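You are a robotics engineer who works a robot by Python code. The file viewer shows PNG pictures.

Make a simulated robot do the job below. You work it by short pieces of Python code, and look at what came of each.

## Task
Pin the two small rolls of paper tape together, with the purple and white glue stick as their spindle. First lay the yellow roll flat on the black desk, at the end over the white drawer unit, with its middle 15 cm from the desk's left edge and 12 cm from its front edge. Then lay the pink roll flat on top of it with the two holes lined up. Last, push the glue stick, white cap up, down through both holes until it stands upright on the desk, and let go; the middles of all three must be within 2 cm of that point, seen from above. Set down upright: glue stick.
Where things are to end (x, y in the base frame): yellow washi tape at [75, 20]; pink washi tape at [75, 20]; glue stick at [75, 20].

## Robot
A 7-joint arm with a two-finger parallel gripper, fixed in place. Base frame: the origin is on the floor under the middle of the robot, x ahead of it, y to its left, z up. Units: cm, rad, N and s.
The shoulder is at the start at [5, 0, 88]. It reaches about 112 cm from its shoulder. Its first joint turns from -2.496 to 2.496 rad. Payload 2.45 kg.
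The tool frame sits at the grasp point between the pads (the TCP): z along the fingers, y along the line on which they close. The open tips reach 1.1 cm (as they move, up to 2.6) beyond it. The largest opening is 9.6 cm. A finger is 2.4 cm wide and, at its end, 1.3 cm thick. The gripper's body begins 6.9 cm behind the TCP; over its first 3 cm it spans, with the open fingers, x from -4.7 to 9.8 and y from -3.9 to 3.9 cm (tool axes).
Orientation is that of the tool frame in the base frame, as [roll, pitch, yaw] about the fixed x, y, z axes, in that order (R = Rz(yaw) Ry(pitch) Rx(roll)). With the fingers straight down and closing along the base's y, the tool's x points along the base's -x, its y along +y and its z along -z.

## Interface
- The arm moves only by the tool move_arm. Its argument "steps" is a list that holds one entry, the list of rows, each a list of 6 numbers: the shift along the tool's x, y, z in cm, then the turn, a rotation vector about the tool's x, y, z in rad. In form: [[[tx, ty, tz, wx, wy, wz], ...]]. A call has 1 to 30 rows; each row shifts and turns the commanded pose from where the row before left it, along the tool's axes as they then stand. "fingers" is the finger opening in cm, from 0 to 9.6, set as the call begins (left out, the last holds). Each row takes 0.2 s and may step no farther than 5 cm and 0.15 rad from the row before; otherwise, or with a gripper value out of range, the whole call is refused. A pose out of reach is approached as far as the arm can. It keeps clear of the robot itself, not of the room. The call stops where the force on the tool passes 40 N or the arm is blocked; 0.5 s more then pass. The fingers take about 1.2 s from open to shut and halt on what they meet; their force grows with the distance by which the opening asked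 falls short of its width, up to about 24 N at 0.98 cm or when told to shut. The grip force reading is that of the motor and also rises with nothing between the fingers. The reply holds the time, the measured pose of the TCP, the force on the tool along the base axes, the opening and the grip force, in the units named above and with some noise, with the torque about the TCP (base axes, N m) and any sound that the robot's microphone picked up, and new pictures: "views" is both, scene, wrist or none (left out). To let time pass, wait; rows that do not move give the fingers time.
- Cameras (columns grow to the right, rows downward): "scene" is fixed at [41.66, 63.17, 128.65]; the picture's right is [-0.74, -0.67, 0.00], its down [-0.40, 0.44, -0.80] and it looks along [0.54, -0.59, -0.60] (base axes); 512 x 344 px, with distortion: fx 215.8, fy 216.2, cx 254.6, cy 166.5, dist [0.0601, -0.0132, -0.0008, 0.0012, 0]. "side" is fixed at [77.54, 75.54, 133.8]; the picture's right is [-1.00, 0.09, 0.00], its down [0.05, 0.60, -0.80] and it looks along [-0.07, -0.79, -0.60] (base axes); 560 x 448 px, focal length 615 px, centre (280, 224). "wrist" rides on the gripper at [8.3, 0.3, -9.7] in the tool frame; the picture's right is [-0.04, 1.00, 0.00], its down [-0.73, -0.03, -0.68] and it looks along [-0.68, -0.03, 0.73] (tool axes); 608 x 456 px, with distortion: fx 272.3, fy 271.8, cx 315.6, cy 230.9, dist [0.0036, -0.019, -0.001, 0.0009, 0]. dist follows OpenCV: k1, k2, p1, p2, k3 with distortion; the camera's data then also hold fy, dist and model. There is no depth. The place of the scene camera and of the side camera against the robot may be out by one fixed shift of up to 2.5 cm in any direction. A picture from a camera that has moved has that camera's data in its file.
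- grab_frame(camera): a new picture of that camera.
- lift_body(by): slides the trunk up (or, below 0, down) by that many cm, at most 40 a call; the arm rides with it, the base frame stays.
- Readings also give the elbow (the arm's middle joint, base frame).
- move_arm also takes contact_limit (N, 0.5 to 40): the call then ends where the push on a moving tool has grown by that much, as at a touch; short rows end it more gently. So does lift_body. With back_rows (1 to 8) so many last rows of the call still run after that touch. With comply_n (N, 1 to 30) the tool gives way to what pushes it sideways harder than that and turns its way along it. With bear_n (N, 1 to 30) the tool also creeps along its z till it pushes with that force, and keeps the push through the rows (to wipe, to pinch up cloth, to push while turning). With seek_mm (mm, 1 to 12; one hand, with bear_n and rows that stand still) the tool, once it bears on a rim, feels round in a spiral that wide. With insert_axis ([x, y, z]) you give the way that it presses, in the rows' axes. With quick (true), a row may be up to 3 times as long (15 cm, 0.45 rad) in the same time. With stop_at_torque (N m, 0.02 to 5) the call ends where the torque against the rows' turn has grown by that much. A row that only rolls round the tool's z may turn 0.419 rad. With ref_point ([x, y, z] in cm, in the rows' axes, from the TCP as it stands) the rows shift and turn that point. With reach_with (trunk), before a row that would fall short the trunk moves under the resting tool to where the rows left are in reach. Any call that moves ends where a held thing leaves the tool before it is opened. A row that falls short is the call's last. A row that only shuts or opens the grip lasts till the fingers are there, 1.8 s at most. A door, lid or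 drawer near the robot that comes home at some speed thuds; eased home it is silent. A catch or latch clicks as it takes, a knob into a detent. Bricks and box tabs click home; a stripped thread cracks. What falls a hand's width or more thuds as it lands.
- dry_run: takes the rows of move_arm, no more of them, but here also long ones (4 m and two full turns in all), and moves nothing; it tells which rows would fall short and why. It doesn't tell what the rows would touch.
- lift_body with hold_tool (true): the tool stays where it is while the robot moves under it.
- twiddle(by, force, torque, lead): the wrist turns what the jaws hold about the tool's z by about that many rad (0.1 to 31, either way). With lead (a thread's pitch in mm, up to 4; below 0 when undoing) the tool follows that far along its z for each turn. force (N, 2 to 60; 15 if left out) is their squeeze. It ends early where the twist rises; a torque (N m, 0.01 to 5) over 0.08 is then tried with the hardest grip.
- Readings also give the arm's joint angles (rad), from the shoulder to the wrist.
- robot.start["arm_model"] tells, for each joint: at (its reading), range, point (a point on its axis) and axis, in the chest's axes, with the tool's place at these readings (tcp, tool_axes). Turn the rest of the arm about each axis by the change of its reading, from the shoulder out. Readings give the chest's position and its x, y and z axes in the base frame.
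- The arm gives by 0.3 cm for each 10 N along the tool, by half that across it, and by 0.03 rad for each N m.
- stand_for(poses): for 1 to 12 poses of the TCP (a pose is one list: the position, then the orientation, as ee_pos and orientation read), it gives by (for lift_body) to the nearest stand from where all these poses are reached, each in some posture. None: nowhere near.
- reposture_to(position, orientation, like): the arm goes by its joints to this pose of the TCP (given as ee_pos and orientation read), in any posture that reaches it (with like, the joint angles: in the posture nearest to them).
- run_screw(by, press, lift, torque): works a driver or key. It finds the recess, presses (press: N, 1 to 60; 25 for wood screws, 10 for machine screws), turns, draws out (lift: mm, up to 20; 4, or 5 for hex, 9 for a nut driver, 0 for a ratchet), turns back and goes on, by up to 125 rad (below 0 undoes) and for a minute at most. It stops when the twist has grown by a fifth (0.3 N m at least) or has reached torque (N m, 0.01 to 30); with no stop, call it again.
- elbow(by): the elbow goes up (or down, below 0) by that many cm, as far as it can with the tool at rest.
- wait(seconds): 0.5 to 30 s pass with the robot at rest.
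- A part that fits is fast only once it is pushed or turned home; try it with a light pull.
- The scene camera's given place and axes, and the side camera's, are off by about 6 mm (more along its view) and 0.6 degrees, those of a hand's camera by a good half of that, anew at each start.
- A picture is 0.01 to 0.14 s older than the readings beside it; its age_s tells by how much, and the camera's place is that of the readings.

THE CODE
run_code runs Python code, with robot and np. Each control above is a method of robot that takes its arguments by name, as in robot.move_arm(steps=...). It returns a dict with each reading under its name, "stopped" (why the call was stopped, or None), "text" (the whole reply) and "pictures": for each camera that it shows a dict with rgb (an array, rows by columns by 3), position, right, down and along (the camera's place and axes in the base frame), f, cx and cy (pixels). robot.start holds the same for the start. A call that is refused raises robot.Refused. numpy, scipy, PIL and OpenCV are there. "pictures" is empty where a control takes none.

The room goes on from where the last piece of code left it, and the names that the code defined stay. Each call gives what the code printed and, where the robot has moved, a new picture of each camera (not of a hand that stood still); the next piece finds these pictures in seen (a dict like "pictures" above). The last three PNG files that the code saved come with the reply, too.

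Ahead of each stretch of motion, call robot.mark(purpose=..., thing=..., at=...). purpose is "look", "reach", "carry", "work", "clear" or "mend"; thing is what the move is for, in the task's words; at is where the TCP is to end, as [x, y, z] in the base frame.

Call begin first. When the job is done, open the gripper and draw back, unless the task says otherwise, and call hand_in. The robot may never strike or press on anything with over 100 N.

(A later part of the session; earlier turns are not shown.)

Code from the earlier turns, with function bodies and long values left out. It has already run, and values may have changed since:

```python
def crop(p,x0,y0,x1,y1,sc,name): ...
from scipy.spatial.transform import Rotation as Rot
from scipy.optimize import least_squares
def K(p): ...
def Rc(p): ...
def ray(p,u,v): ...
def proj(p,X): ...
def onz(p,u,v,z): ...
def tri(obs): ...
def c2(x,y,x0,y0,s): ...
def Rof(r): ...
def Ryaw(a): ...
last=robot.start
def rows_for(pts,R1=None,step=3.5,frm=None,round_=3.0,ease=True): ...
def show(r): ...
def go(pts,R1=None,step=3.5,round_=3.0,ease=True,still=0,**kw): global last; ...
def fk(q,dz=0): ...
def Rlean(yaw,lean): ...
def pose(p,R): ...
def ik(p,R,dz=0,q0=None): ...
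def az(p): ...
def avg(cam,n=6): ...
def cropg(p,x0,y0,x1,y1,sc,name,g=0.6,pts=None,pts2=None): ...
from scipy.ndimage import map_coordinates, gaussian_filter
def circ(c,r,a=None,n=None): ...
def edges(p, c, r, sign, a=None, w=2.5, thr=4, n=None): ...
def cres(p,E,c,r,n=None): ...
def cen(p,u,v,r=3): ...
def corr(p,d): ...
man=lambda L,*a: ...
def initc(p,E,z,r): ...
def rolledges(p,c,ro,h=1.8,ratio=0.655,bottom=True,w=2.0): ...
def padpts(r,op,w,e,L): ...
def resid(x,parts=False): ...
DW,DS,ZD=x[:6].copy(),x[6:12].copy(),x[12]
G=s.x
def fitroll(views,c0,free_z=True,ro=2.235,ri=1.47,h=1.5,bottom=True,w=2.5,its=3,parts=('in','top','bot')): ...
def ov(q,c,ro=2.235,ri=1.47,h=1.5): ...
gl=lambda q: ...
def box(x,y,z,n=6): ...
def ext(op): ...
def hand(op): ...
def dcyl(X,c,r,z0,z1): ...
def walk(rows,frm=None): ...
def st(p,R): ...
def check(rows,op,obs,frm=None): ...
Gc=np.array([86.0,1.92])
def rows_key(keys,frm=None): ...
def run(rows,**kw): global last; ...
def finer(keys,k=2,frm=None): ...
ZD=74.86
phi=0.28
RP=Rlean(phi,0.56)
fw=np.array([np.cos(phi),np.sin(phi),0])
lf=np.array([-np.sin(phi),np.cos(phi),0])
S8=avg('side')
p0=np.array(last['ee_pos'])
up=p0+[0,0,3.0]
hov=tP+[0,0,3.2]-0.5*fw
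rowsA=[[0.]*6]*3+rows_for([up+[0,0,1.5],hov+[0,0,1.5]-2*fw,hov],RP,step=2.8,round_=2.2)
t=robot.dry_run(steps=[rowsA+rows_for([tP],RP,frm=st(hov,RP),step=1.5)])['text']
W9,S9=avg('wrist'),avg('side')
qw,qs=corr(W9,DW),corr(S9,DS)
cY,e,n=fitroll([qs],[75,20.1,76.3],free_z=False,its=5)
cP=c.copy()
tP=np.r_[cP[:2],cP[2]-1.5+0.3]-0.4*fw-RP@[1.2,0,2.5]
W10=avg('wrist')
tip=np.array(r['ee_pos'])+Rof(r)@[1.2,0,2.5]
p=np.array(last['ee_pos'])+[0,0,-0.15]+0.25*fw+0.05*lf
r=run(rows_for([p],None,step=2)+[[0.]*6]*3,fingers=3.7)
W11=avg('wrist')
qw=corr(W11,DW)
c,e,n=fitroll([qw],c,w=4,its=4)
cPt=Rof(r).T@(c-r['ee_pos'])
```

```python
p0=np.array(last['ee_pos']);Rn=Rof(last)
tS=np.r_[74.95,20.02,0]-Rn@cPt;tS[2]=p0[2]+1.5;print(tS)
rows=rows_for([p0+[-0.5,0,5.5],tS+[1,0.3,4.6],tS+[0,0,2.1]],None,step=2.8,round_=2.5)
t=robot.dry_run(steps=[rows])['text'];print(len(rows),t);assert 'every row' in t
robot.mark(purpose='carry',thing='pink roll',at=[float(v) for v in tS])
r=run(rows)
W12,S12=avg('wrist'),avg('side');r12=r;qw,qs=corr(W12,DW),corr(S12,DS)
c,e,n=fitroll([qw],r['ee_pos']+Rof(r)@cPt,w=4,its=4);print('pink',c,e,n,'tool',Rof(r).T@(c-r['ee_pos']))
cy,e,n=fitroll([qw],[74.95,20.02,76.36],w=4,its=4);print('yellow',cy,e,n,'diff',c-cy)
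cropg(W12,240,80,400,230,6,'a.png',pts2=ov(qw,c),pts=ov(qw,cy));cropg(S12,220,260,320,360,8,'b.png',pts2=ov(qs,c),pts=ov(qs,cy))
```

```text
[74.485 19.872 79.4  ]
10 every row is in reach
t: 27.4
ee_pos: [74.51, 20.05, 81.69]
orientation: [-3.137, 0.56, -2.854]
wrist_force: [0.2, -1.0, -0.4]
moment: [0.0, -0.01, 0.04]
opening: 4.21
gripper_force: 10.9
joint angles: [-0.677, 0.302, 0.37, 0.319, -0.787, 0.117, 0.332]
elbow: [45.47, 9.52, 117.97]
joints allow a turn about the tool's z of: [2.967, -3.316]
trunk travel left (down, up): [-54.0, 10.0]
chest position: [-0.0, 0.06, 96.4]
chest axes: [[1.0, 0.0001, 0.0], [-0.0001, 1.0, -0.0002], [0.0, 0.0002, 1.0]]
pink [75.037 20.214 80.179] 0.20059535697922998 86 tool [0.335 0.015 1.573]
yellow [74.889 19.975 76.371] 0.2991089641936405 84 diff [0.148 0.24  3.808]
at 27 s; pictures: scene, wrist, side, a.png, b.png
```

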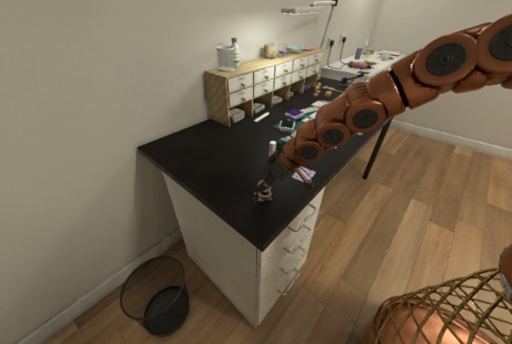

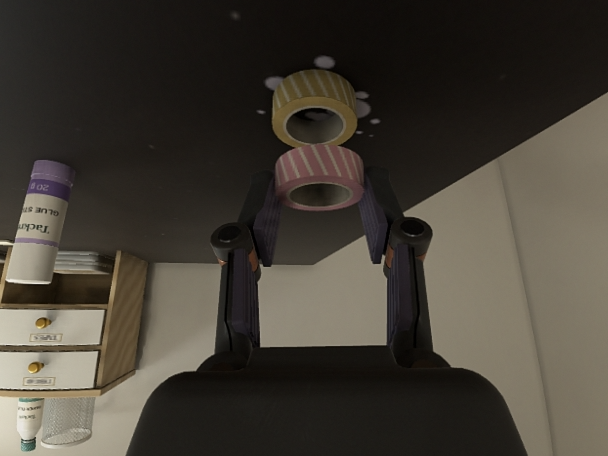

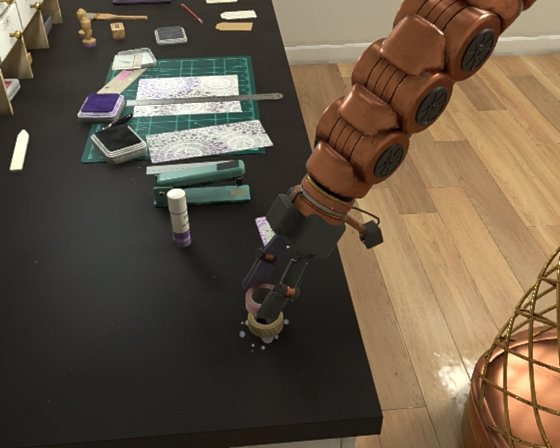

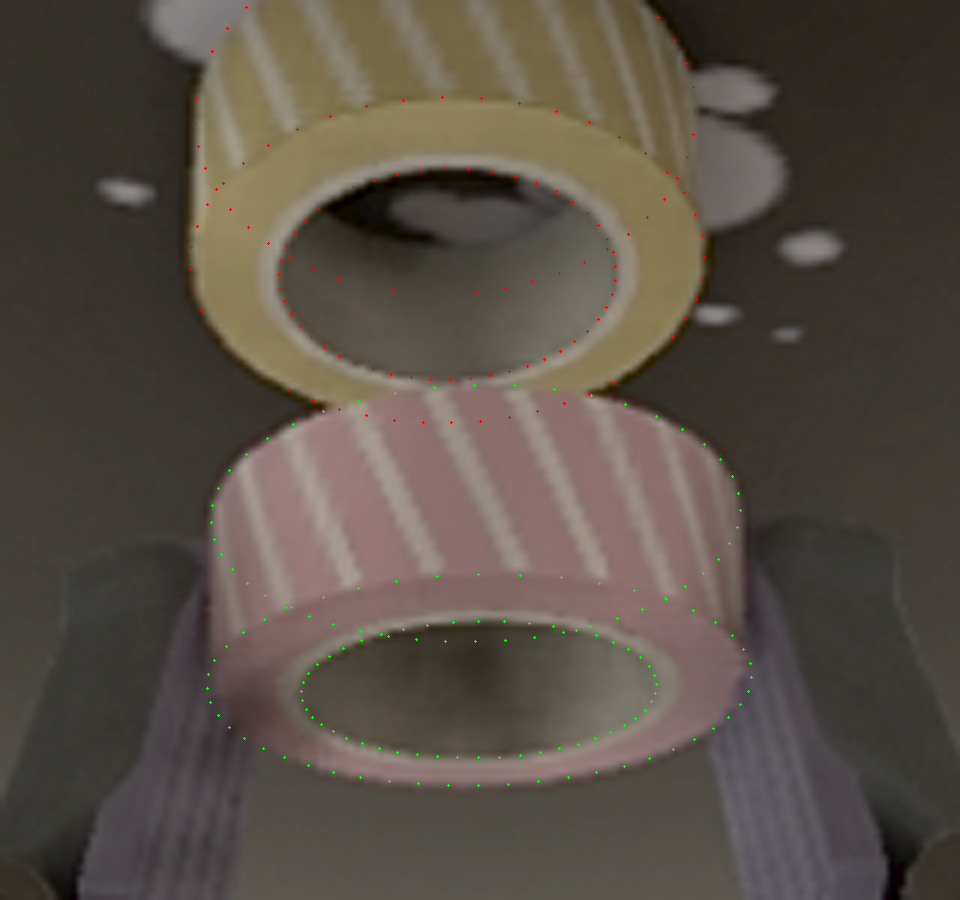

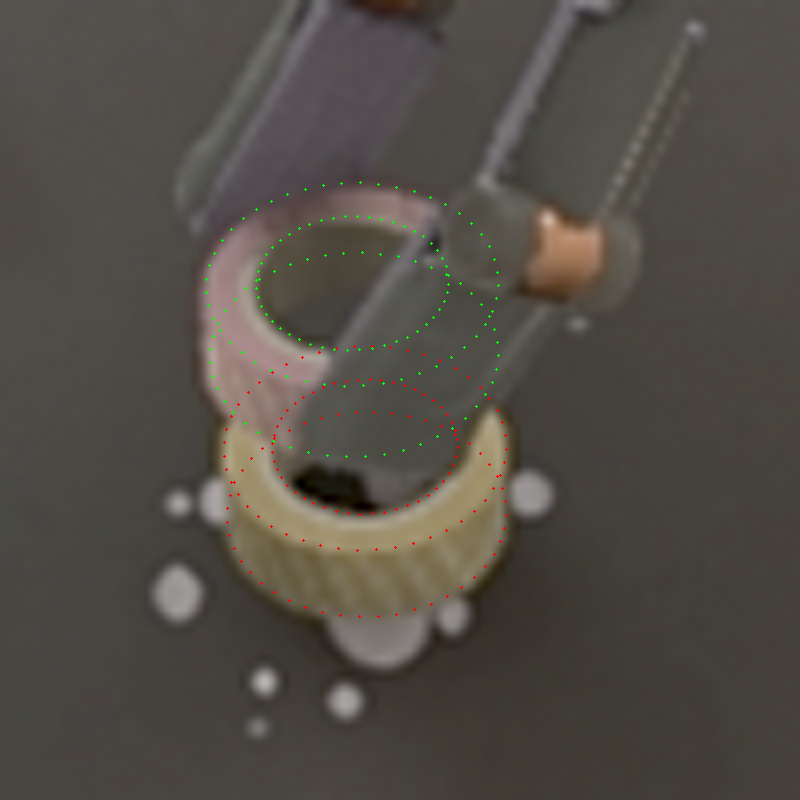

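```python
p=np.array(last['ee_pos'])+[-0.16,-0.24,-1.85]
robot.mark(purpose='carry',thing='pink roll',at=[float(v) for v in p])
r=run(rows_for([p],None,step=0.9))
def both(r):
    global qw,qs
    W,S=avg('wrist'),avg('side');qw,qs=corr(W,DW),corr(S,DS)
    c,e,n=fitroll([qw],r['ee_pos']+Rof(r)@cPt,w=4,its=4);print('pink',c,e,n,'tool',Rof(r).T@(c-r['ee_pos']))
    cy,e,n=fitlow(qw,[74.9,19.98,76.36]);print('yellow',cy,e,n,'diff',c-cy)
    cropg(W,240,90,400,230,6,'a.png',pts2=ov(qw,c),pts=ov(qw,cy));cropg(S,220,270,320,360,8,'b.png',pts2=ov(qs,c),pts=ov(qs,cy))
    return c,cy
def sil(q,c,r,zs,w=3,thr=4,n=(0,0,1)):
    # silhouette edge points of an upright cylinder
    g=np.asarray(q['rgb'],float).mean(2);out=[];t=np.arange(-w,w+.01,.1)
    for s_ in(-1,1):
        A,B=silline(q,c,r,s_,n);T=(B-A)/np.linalg.norm(B-A);N=np.array([T[1],-T[0]]);N*=np.sign(N@(A-proj(q,c)[0]));E=[]
        for z in zs:
            u=silline(q,np.array(c)+np.array(n)*z,r,s_,n)[0]
            f=lambda s:map_coordinates(g,[u[1]+N[1]*s,u[0]+N[0]*s],order=1)
            d=gaussian_filter(f(t-.6)-f(t+.6),3);i=d.argmax()
            if d[i]>thr and 0<i<len(t)-1:E.append(u+N*t[i])
        out.append(np.array(E).reshape(-1,2))
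    return out
def silline(q,c,r,s_,n=(0,0,1)):
    n=np.array(n,float);n/=np.linalg.norm(n);c=np.array(c,float);d=q['position']-c;d=d-n*(d@n);L=np.linalg.norm(d);d/=L
    X=c+r*(d*r/L+s_*np.cross(n,d)*np.sqrt(1-(r/L)**2));return proj(q,[X,X+n])
def sres(q,Es,c,r,n=(0,0,1)):
    o=[]
    for s_,E in zip((-1,1),Es):
        A,B=silline(q,c,r,s_,n);T=(B-A)/np.linalg.norm(B-A);o.append((E-A)@np.array([T[1],-T[0]]))
    return np.concatenate(o)
def fitlow(q,c0,ro=2.235):
    c=np.array(c0,float)
    for w in(5,3,2):
        d=q['position']-c;a0=np.arctan2(d[1],d[0]);Eb=edges(q,c-[0,0,1.5],ro,-1,a0+np.linspace(-1.3,1.3,30),w=w);Es=sil(q,c,ro,np.linspace(-1.3,-.2,12),w=w)
        s=least_squares(lambda x:np.r_[cres(q,Eb,x-[0,0,1.5],ro),sres(q,Es,x,ro)],c,loss='cauchy',f_scale=.5);c=s.x
    return c,float(np.median(abs(s.fun))),len(s.fun)
c,cy=both(r)
```

```text
t: 28.5
ee_pos: [74.21, 19.69, 79.65]
orientation: [-3.137, 0.559, -2.854]
wrist_force: [-0.3, -0.9, -0.1]
moment: [-0.02, 0.0, -0.04]
opening: 4.21
gripper_force: 10.4
joint angles: [-0.66, 0.312, 0.365, 0.326, -0.822, 0.101, 0.374]
elbow: [45.83, 9.53, 117.22]
joints allow a turn about the tool's z of: [2.967, -3.316]
trunk travel left (down, up): [-54.0, 10.0]
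chest position: [-0.0, 0.06, 96.4]
chest axes: [[1.0, 0.0, 0.0], [0.0, 1.0, -0.0002], [0.0, 0.0002, 1.0]]
pink [74.844 19.883 78.195] 0.20075697366293635 87 tool [0.21  0.013 1.585]
yellow [74.979 20.004 76.393] 0.11321633552133238 41 diff [-0.135 -0.121  1.802]
at 28 s; pictures: scene, wrist, side, a.png, b.png
```

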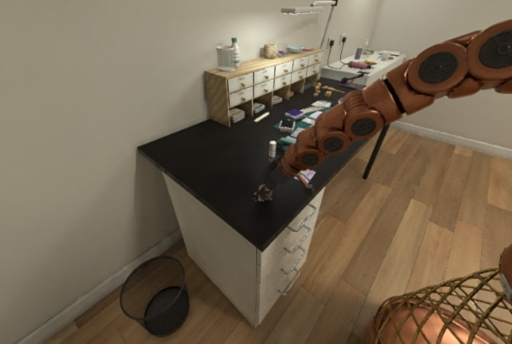

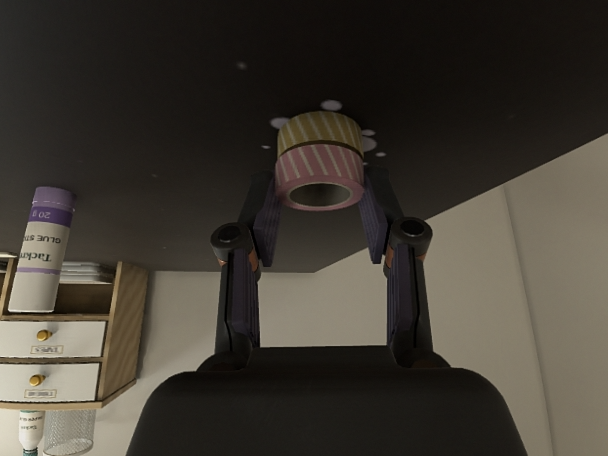

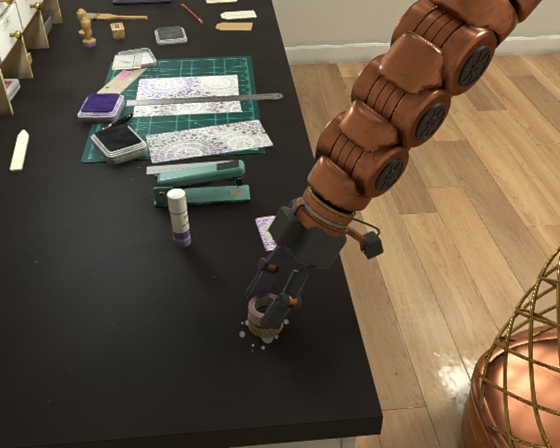

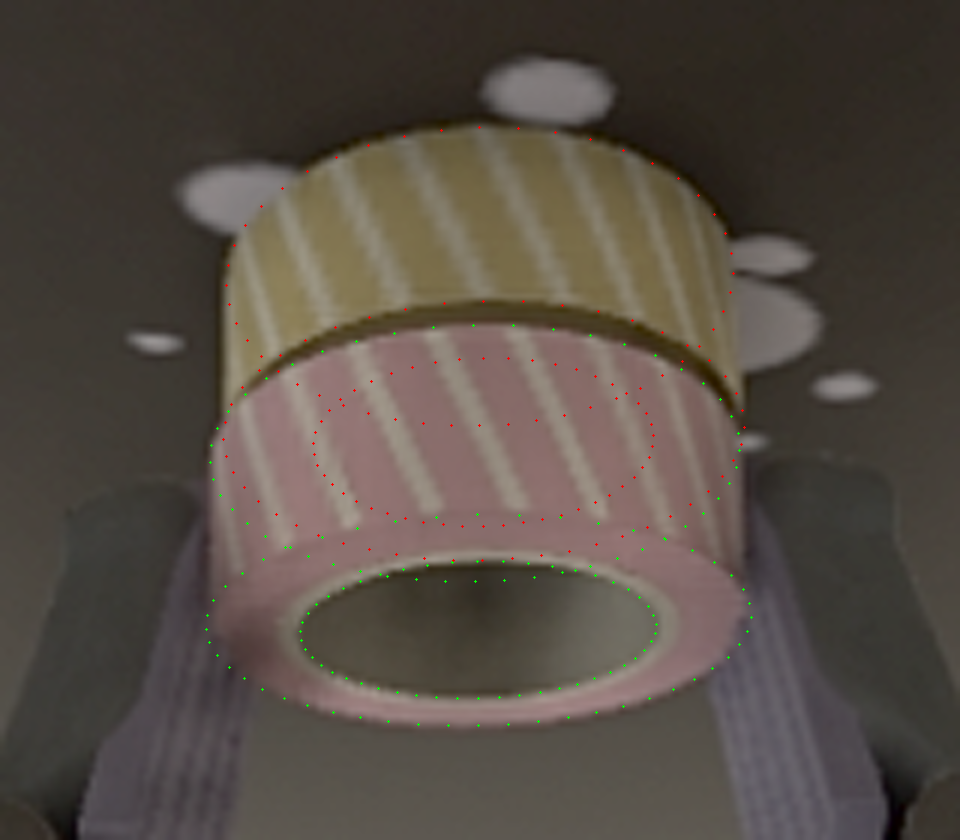

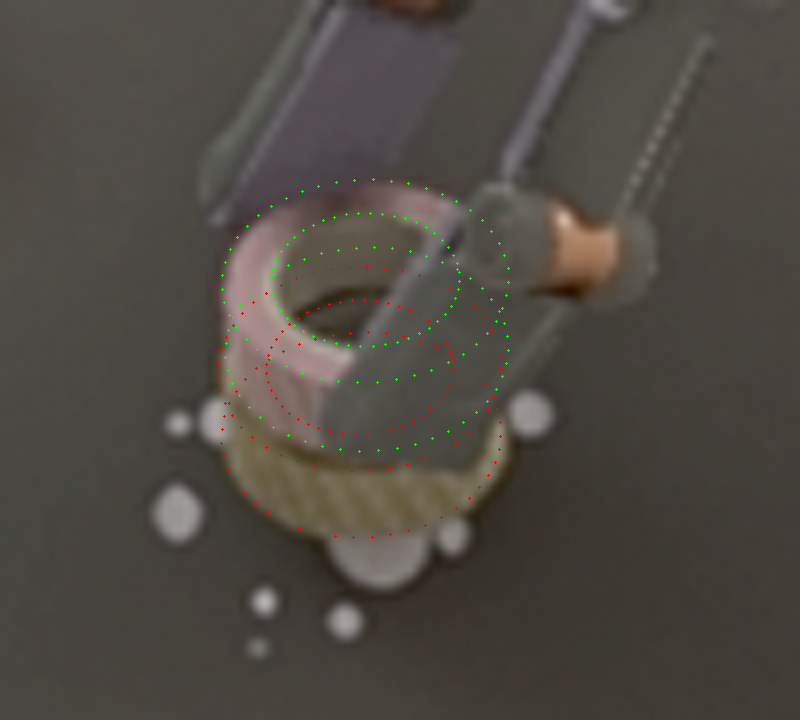

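```python
p0=np.array(last['ee_pos']);Rn=Rof(last)
ks=[(p0+[0.07,0.08,-0.12],Rn),(p0+[0.07,0.08,-0.3],Rn),(p0+[0.07,0.08,-0.48],Rn)]
robot.mark(purpose='carry',thing='pink roll',at=[float(v) for v in ks[-1][0]])
r=run(rows_key(ks),contact_limit=2.5)
c,cy=both(r)
```

```text
t: 29.8
ee_pos: [74.14, 19.6, 79.34]
orientation: [-3.137, 0.56, -2.854]
wrist_force: [-0.3, -0.2, 0.8]
moment: [-0.03, 0.0, 0.0]
opening: 4.21
gripper_force: 10.6
joint angles: [-0.66, 0.314, 0.365, 0.326, -0.819, 0.099, 0.372]
elbow: [46.08, 9.44, 116.84]
joints allow a turn about the tool's z of: [2.967, -3.316]
trunk travel left (down, up): [-53.9, 10.1]
chest position: [-0.0, 0.05, 96.39]
chest axes: [[1.0, 0.0, 0.0], [0.0, 1.0, -0.0002], [0.0, 0.0002, 1.0]]
stopped in row 3: the force on the tool changed by as much as was asked; the commanded pose now lies on the row's line, as far along as the tool got
pink [74.83  19.977 77.861] 0.20996972973762884 83 tool [0.134 0.173 1.66 ]
yellow [74.926 20.073 76.349] 0.12006379100098552 41 diff [-0.096 -0.096  1.512]
at 30 s; pictures: scene, wrist, side, a.png, b.png
```

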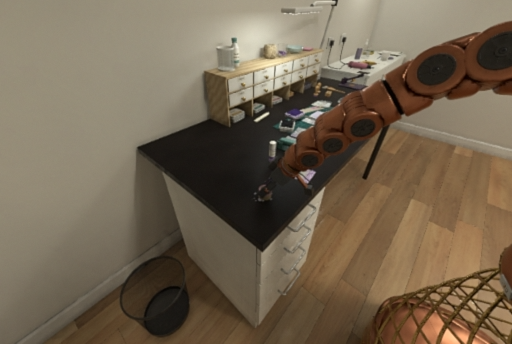

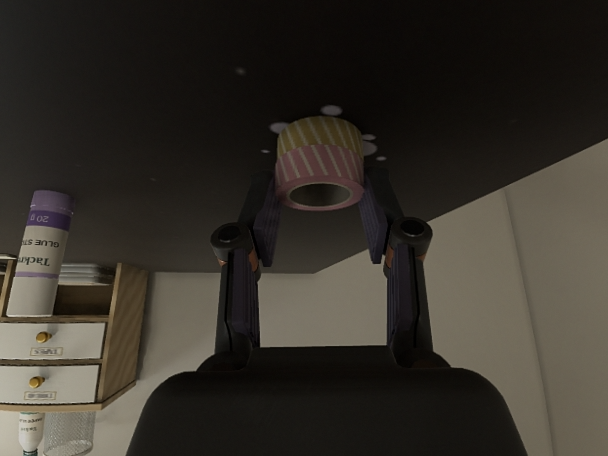

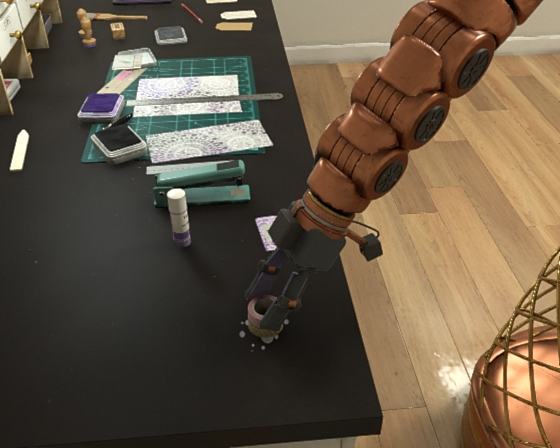

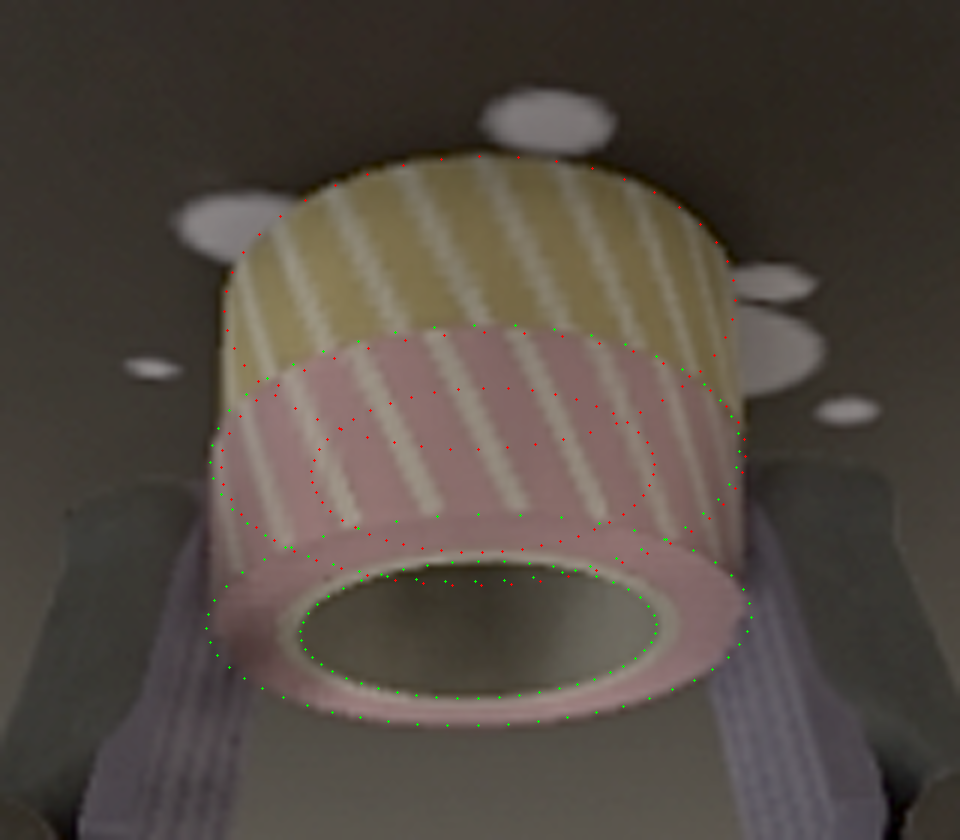

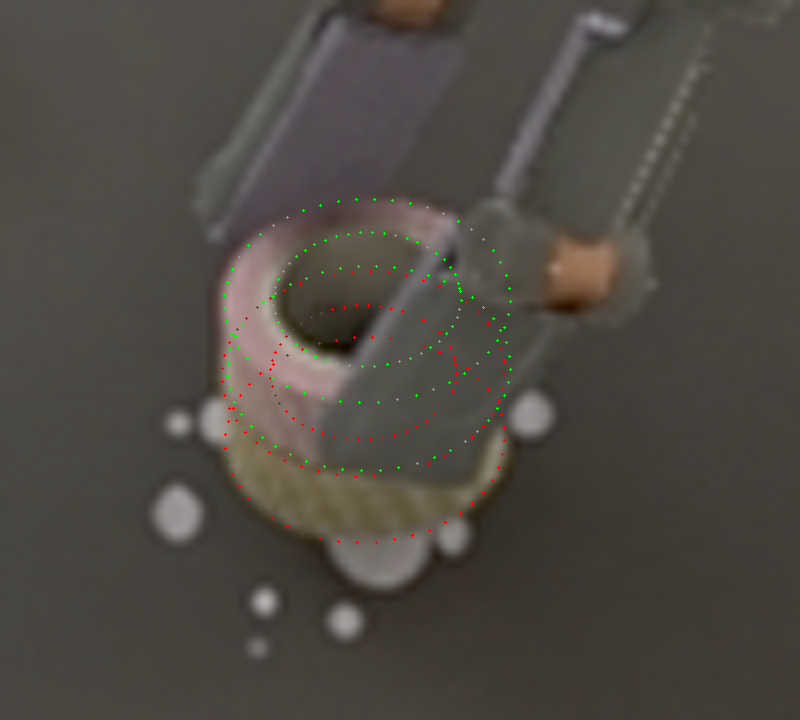

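```python
S13=avg('side');qs=corr(S13,DS)
Es=edges(qs,G[:3],G[3],-1,w=2);s=least_squares(lambda x:cres(qs,Es,[x[0],x[1],G[2]],x[2]),[G[0],G[1],G[3]],loss='cauchy',f_scale=.5);print('glue',s.x)
phi=0.05;RG=Rlean(phi,0.38);fw=np.array([np.cos(phi),np.sin(phi),0]);lf=np.array([-np.sin(phi),np.cos(phi),0])
tGl=np.r_[Gc,ZD+6.5]-RG@[0,0,0.45];hov=tGl-RG@[0,0,6.0];print(tGl,hov)
p0=np.array(last['ee_pos'])
rows=rows_for([p0+[0,0,7.5],hov+[-3,1.5,2.5],hov],RG,step=3.4,round_=4)
obs={'glue':(Gc,1.27,ZD,ZD+8.8),'stack':([74.85,19.95],2.25,ZD,ZD+3)};check(rows,7,obs)
t=robot.dry_run(steps=[rows+rows_for([tGl,tGl+[-1,1,6]],RG,frm=st(hov,RG),step=2.5,round_=.1)])['text'];print(t);assert 'every row' in t
assert min(dcyl(p+hand(7)@R.T,*obs['glue']) for p,R in walk(rows))>1.8
robot.mark(purpose='clear',thing='pink roll',at=[float(v) for v in p0])
r=run([[0.]*6]*2,fingers=7.0)
robot.mark(purpose='reach',thing='glue stick',at=[float(v) for v in hov])
r=run(rows)
W14,S14=avg('wrist'),avg('side');r14=r;qw,qs=corr(W14,DW),corr(S14,DS)
cropg(W14,220,40,430,260,4,'a.png',pts=gl(qw))
cS,e,n=fitroll([qs],[74.85,19.9,77.8],free_z=False,bottom=False,its=4);print('pink',cS,e,n)
cropg(S14,220,270,320,360,8,'b.png',pts2=ov(qs,cS),pts=ov(qs,cY))
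```

```text
glue [86.066  1.904  1.292]
[85.833  1.912 81.778] [83.611  1.8   87.35 ]
[74.1 19.6 79.3] desk 2.0 {'glue': 14.6, 'stack': 1.1}
[74.1 19.6 80.9] desk 3.6 {'glue': 14.6, 'stack': 1.3}
[74.1 19.6 83.1] desk 5.8 {'glue': 14.6, 'stack': 3.0}
[74.4 19.  85.6] desk 8.3 {'glue': 14.1, 'stack': 5.3}
[75.2 16.9 87.2] desk 10.0 {'glue': 12.2, 'stack': 7.0}
[76.3 14.1 87.9] desk 10.6 {'glue': 9.5, 'stack': 7.6}
[77.5 11.2 88.4] desk 11.1 {'glue': 7.1, 'stack': 8.4}
[78.6  8.4 88.9] desk 11.6 {'glue': 5.5, 'stack': 10.1}
[79.7  5.7 89.4] desk 12.1 {'glue': 5.0, 'stack': 12.1}
[81.   3.5 89.3] desk 12.0 {'glue': 4.6, 'stack': 13.9}
[82.5  2.4 88.3] desk 11.0 {'glue': 3.7, 'stack': 14.7}
[83.6  1.8 87.3] desk 10.1 {'glue': 3.1, 'stack': 15.1}
every row is in reach
t: 31.0
ee_pos: [74.28, 19.73, 79.34]
orientation: [-3.137, 0.56, -2.854]
wrist_force: [0.6, -0.2, -0.3]
mean force: [-0.08, 0.04, 0.19]
moment: [0.01, -0.01, -0.01]
opening: 6.97
gripper_force: 0.0
joint angles: [-0.66, 0.314, 0.365, 0.326, -0.817, 0.099, 0.368]
elbow: [46.18, 9.53, 116.48]
joints allow a turn about the tool's z of: [2.967, -3.316]
trunk travel left (down, up): [-53.9, 10.1]
chest position: [-0.0, 0.06, 96.4]
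chest axes: [[1.0, 0.0, 0.0], [0.0, 1.0, -0.0002], [0.0, 0.0002, 1.0]]
t: 33.7
ee_pos: [83.61, 2.0, 87.39]
orientation: [-3.141, 0.382, -3.094]
wrist_force: [-0.1, 0.4, 1.3]
moment: [0.01, -0.02, -0.01]
opening: 6.97
gripper_force: 0.0
joint angles: [-0.538, 0.426, 0.347, 0.061, -0.113, 0.394, -0.195]
elbow: [51.25, 4.38, 114.86]
joints allow a turn about the tool's z of: [3.142, -2.967]
trunk travel left (down, up): [-53.9, 10.1]
chest position: [-0.0, 0.05, 96.4]
chest axes: [[1.0, 0.0001, 0.0], [-0.0001, 1.0, -0.0002], [0.0, 0.0002, 1.0]]
pink [74.804 19.872 77.8  ] 0.1040775295346742 73
at 34 s; pictures: scene, wrist, side, a.png, b.png
```

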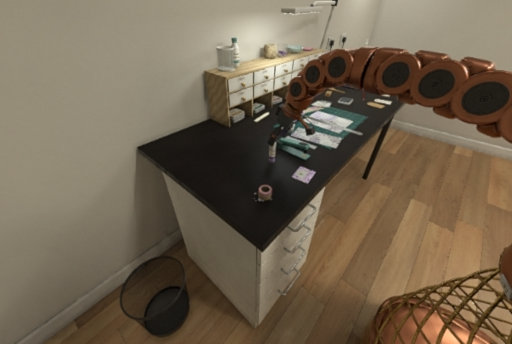

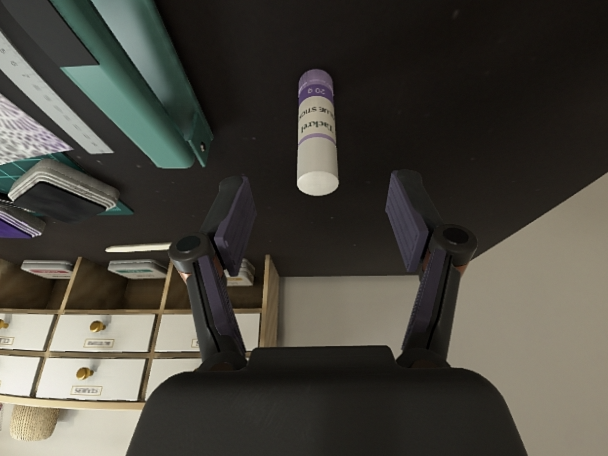

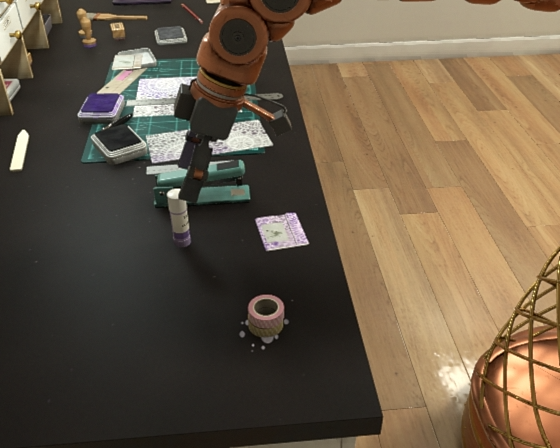

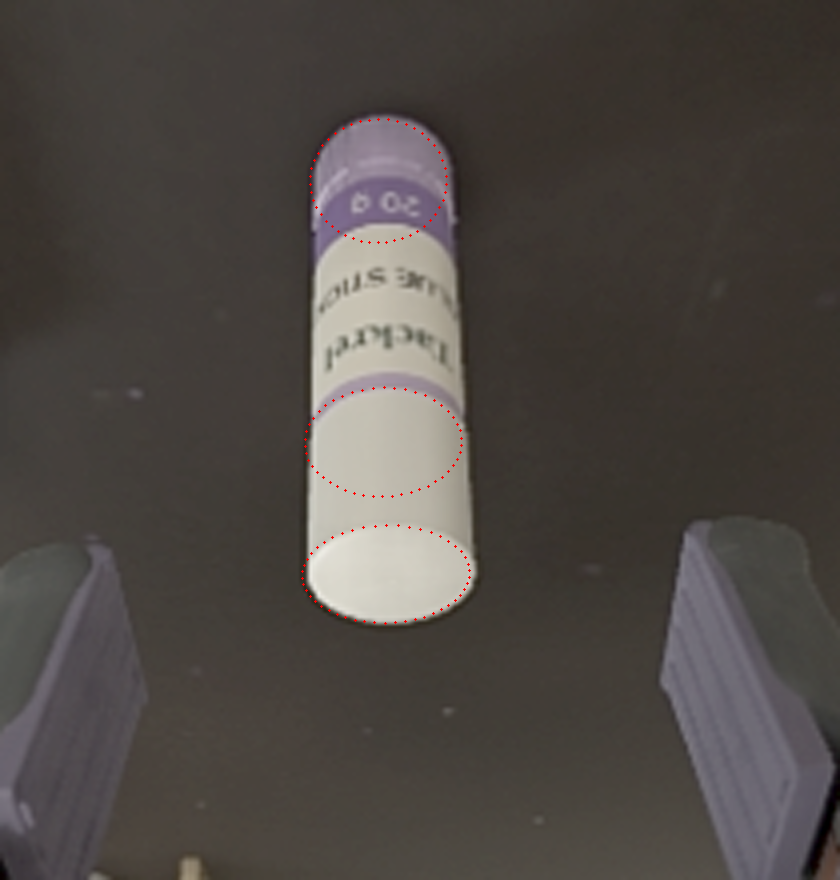

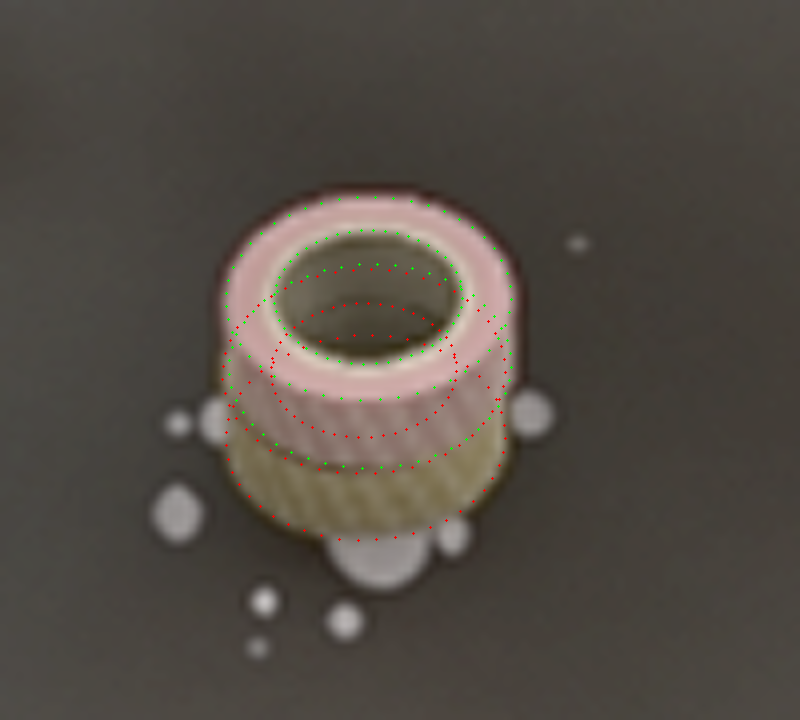

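```python
Gc=np.array([86.03,2.0]);tGl=np.r_[Gc,ZD+6.5]-RG@[0,0,0.45]
robot.mark(purpose='reach',thing='glue stick',at=[float(v) for v in tGl])
r=run(rows_for([tGl],RG,step=1.7),fingers=5.5)
def fitglue(q,b0,n0=(0,0,1),tilt=False,L=8.75,rr=1.25,zs=np.linspace(2.3,5.8,14)):
    x=np.r_[b0,n0[0],n0[1]]
    for w in(6,3,2):
        n=np.array([x[3],x[4],1]);n/=np.linalg.norm(n);b=x[:3];d=q['position']-b;a0=np.arctan2(d[1],d[0])
        Et=edges(q,b+n*L,rr,-1,a0+np.pi+np.linspace(-1.4,1.4,20),w=w,n=n);Eb=edges(q,b,rr-.02,-1,a0+np.linspace(-1.3,1.3,20),w=w,n=n);Es=sil(q,b,rr,zs,w=w,n=n)
        def f(x):
            n=np.array([x[3],x[4],1]);n/=np.linalg.norm(n)
            return np.r_[cres(q,Et,x[:3]+n*L,rr,n),cres(q,Eb,x[:3],rr-.02,n),sres(q,Es,x[:3],rr,n),x[3:]*(1 if tilt else 1000)]
        s=least_squares(f,x,loss='soft_l1',f_scale=.5,x_scale=[1,1,1,.1,.1]);x=s.x
    return x,float(np.median(abs(s.fun))),(len(Et),len(Eb),len(Es[0]),len(Es[1]))
def ovg(q,x):
    n=np.array([x[3],x[4],1]);n/=np.linalg.norm(n);return proj(q,np.vstack([circ(x[:3]+n*z,1.25,None,n) for z in(0,6.2,8.75)]))
W15=avg('wrist');qw=corr(W15,DW)
g,e,n=fitglue(qw,np.r_[Gc,ZD]);pc=np.array(r['ee_pos'])+Rof(r)@[0,0,.45];print(g,e,n,'pad centre rel',(pc-g[:3])@fw,(pc-g[:3])@lf,pc[2]-g[2])
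cropg(W15,220,80,430,300,4,'a.png',pts=ovg(qw,g))
```

```text
t: 35.3
ee_pos: [85.67, 1.82, 81.64]
orientation: [3.14, 0.379, -3.095]
wrist_force: [-0.4, 0.0, 0.7]
moment: [0.0, 0.0, 0.0]
opening: 5.56
gripper_force: 0.1
joint angles: [-0.459, 0.487, 0.3, 0.026, 0.016, 0.396, -0.201]
elbow: [53.69, 4.05, 109.28]
joints allow a turn about the tool's z of: [3.142, -3.142]
trunk travel left (down, up): [-53.9, 10.1]
chest position: [0.01, 0.05, 96.4]
chest axes: [[1.0, 0.0, -0.0001], [0.0, 1.0, -0.0001], [0.0001, 0.0001, 1.0]]
[85.82   2.03  74.963  0.    -0.   ] 0.40284028189685017 (20, 20, 13, 14) pad centre rel 0.006055086153057284 -0.20185599426094267 6.2593435121654295
at 35 s; pictures: scene, wrist, side, a.png
```

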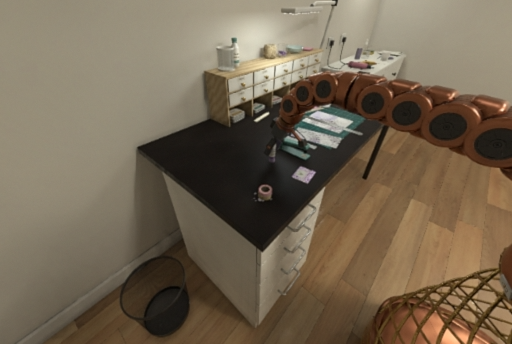

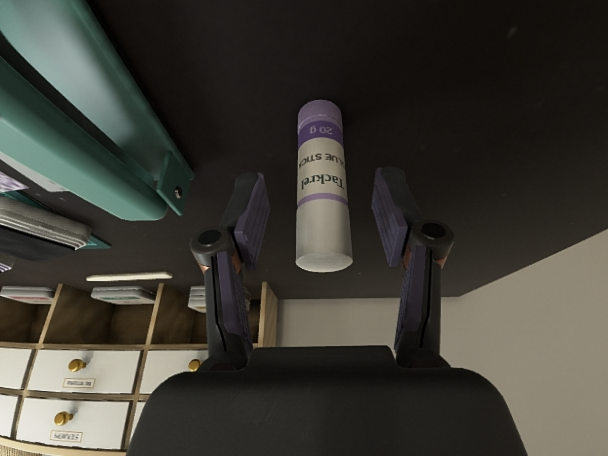

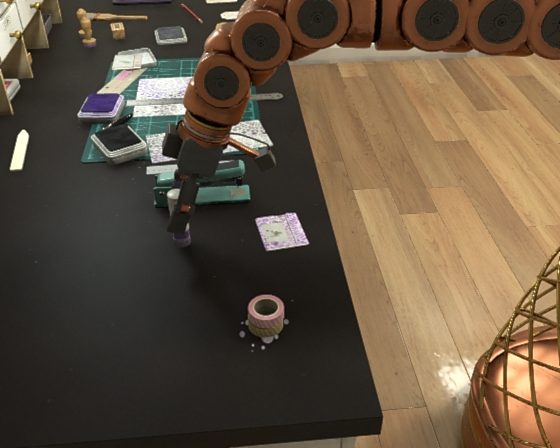

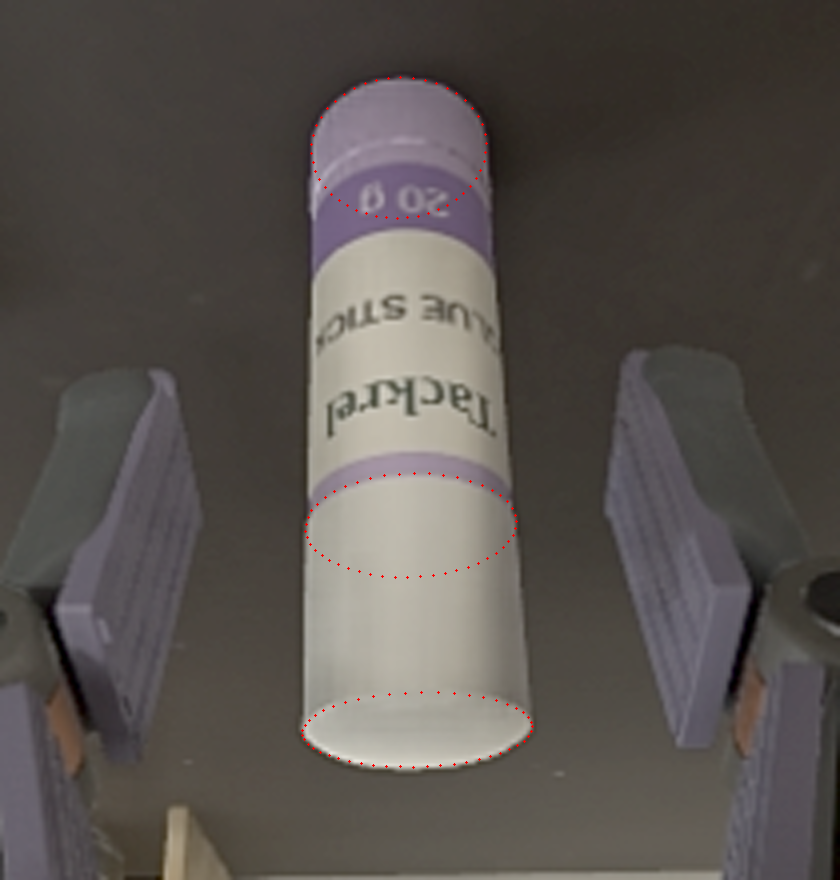

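```python
p=np.array(last['ee_pos'])+[0,0,0.15]+0.1*lf+0.08*fw
robot.mark(purpose='reach',thing='glue stick',at=[float(v) for v in p])
r=run(rows_for([p],None,step=2)+[[0.]*6]*3,fingers=1.6)
W16,S16=avg('wrist'),avg('side');qw,qs=corr(W16,DW),corr(S16,DS);r16=r
g,e,n=fitglue(qw,g[:3]);print(g,e,n);gT=Rof(r).T@(g[:3]-r['ee_pos']);print(gT)
print(fitglue(qw,g[:3],tilt=True))
cropg(W16,220,80,430,300,4,'a.png',pts=ovg(qw,g))
```

```text
t: 36.1
ee_pos: [85.96, 1.87, 81.81]
orientation: [3.14, 0.379, -3.095]
wrist_force: [0.2, 0.0, -0.6]
mean force: [0.03, 0.36, 0.06]
moment: [-0.03, 0.01, -0.03]
opening: 2.47
gripper_force: 17.4
joint angles: [-0.454, 0.49, 0.297, 0.019, 0.019, 0.4, -0.197]
elbow: [53.86, 4.32, 109.36]
joints allow a turn about the tool's z of: [3.142, -3.142]
trunk travel left (down, up): [-53.9, 10.1]
chest position: [0.01, 0.05, 96.4]
chest axes: [[1.0, 0.0, -0.0001], [0.0, 1.0, -0.0001], [0.0001, 0.0001, 1.0]]
[85.872  1.994 74.917  0.    -0.   ] 0.3910686404768194 (20, 20, 14, 14)
[2.627 0.118 6.374]
(array([85.884,  1.998, 74.821,  0.06 ,  0.001]), 0.19835905986591185, (20, 20, 13, 14))
at 36 s; pictures: scene, wrist, side, a.png
```

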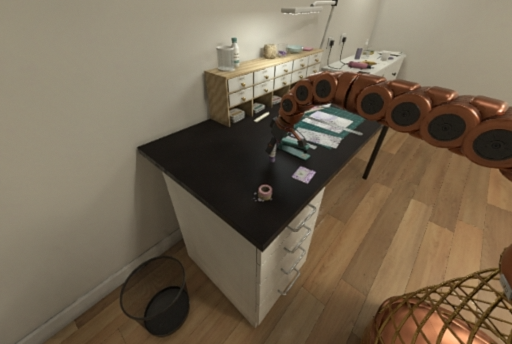

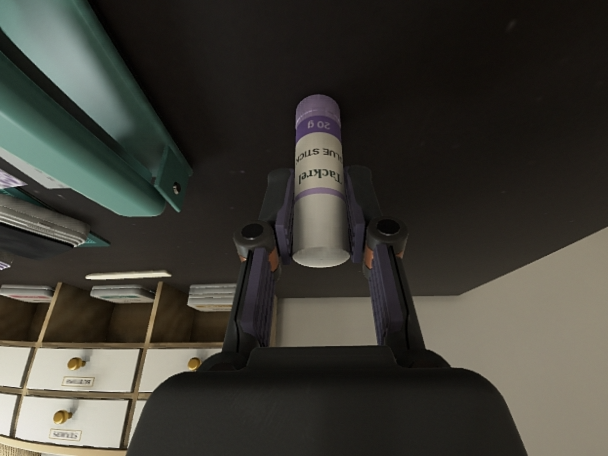

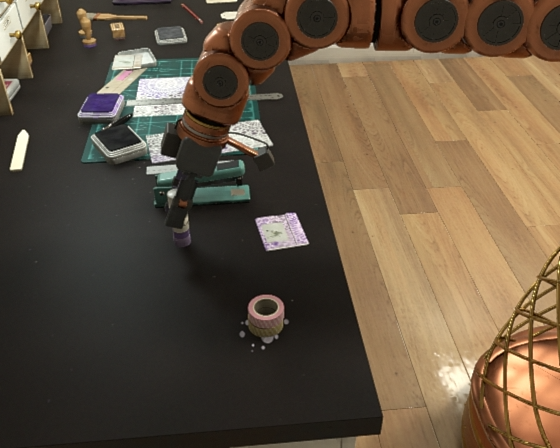

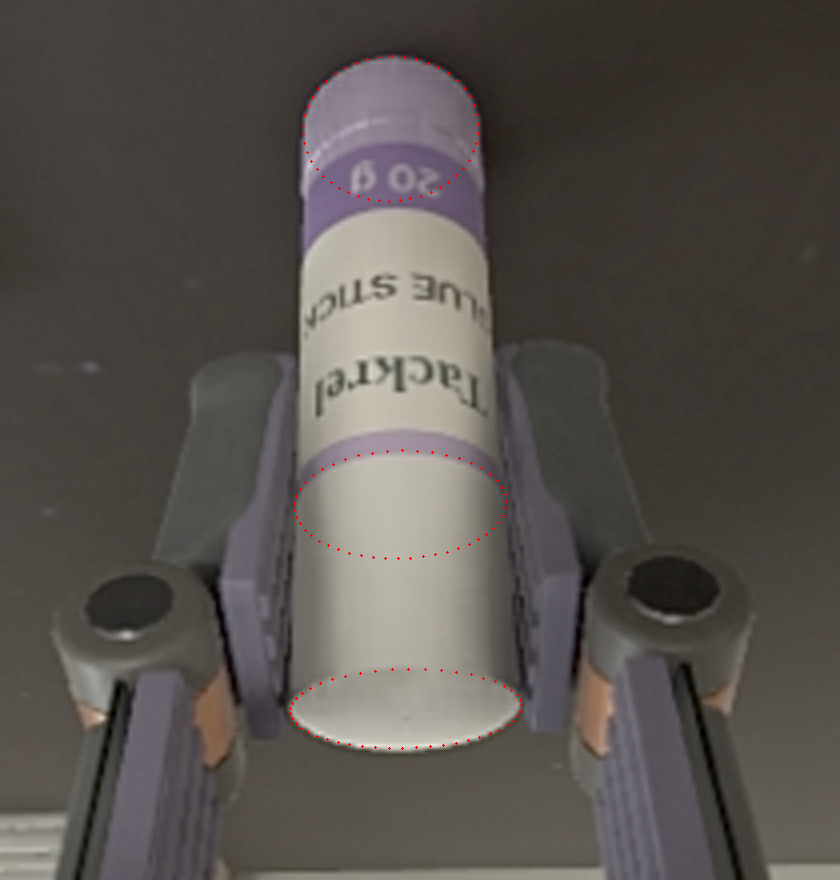

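```python
p0=np.array(last['ee_pos']);Rn=Rof(last);RI=Rot.from_euler('z',0.18).as_matrix()@Rn
gT=Rn.T@(np.array([86.0,1.96,ZD])-p0)
tI=np.array([74.86,19.95,ZD])-RI@gT;print(tI)
rows=rows_for([p0+[-0.3,0.3,7.5],tI+[0.3,-0.6,8],tI+[0,0,5.0]],RI,step=3.0,round_=3.5)
t=robot.dry_run(steps=[rows+rows_for([tI],RI,frm=st(tI+[0,0,5],RI),step=2)])['text'];print(len(rows),t);assert 'every row' in t
robot.mark(purpose='carry',thing='glue stick',at=[float(v) for v in tI+[0,0,5]])
r=run(rows)
W17,S17=avg('wrist'),avg('side');qw,qs=corr(W17,DW),corr(S17,DS);r17=r
g,e,n=fitglue(qw,r['ee_pos']+Rof(r)@gT);print('glue',g,e,n,'by arm',r['ee_pos']+Rof(r)@gT)
c,e,n=fitroll([qw],[74.82,19.92,77.86],w=4,its=4,bottom=False);print('pink',c,e,n,'diff',g[:3]-c)
cropg(W17,230,20,410,280,4,'a.png',pts=ovg(qw,g),pts2=ov(qw,c));cropg(S17,215,230,325,360,7,'b.png',pts=ovg(qs,g),pts2=ov(qs,c))
```

```text
[74.837 19.854 81.81 ]
13 every row is in reach
t: 39.2
ee_pos: [74.86, 19.97, 86.91]
orientation: [3.14, 0.377, -2.909]
wrist_force: [0.6, -0.3, -0.5]
moment: [-0.02, 0.01, 0.03]
opening: 2.47
gripper_force: 17.9
joint angles: [-0.71, 0.316, 0.33, 0.227, -0.421, 0.278, 0.079]
elbow: [46.04, 11.79, 120.78]
joints allow a turn about the tool's z of: [3.142, -2.967]
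trunk travel left (down, up): [-53.9, 10.1]
chest position: [0.06, -0.0, 96.18]
chest axes: [[1.0, 0.0, -0.0001], [0.0, 1.0, -0.0002], [0.0001, 0.0002, 1.0]]
glue [74.919 19.948 79.892  0.     0.   ] 0.4045605089465695 (20, 13, 12, 14) by arm [74.869 20.063 79.96 ]
pink [74.787 19.818 77.77 ] 0.2039538636964938 55 diff [0.132 0.13  2.122]
at 39 s; pictures: scene, wrist, side, a.png, b.png
```

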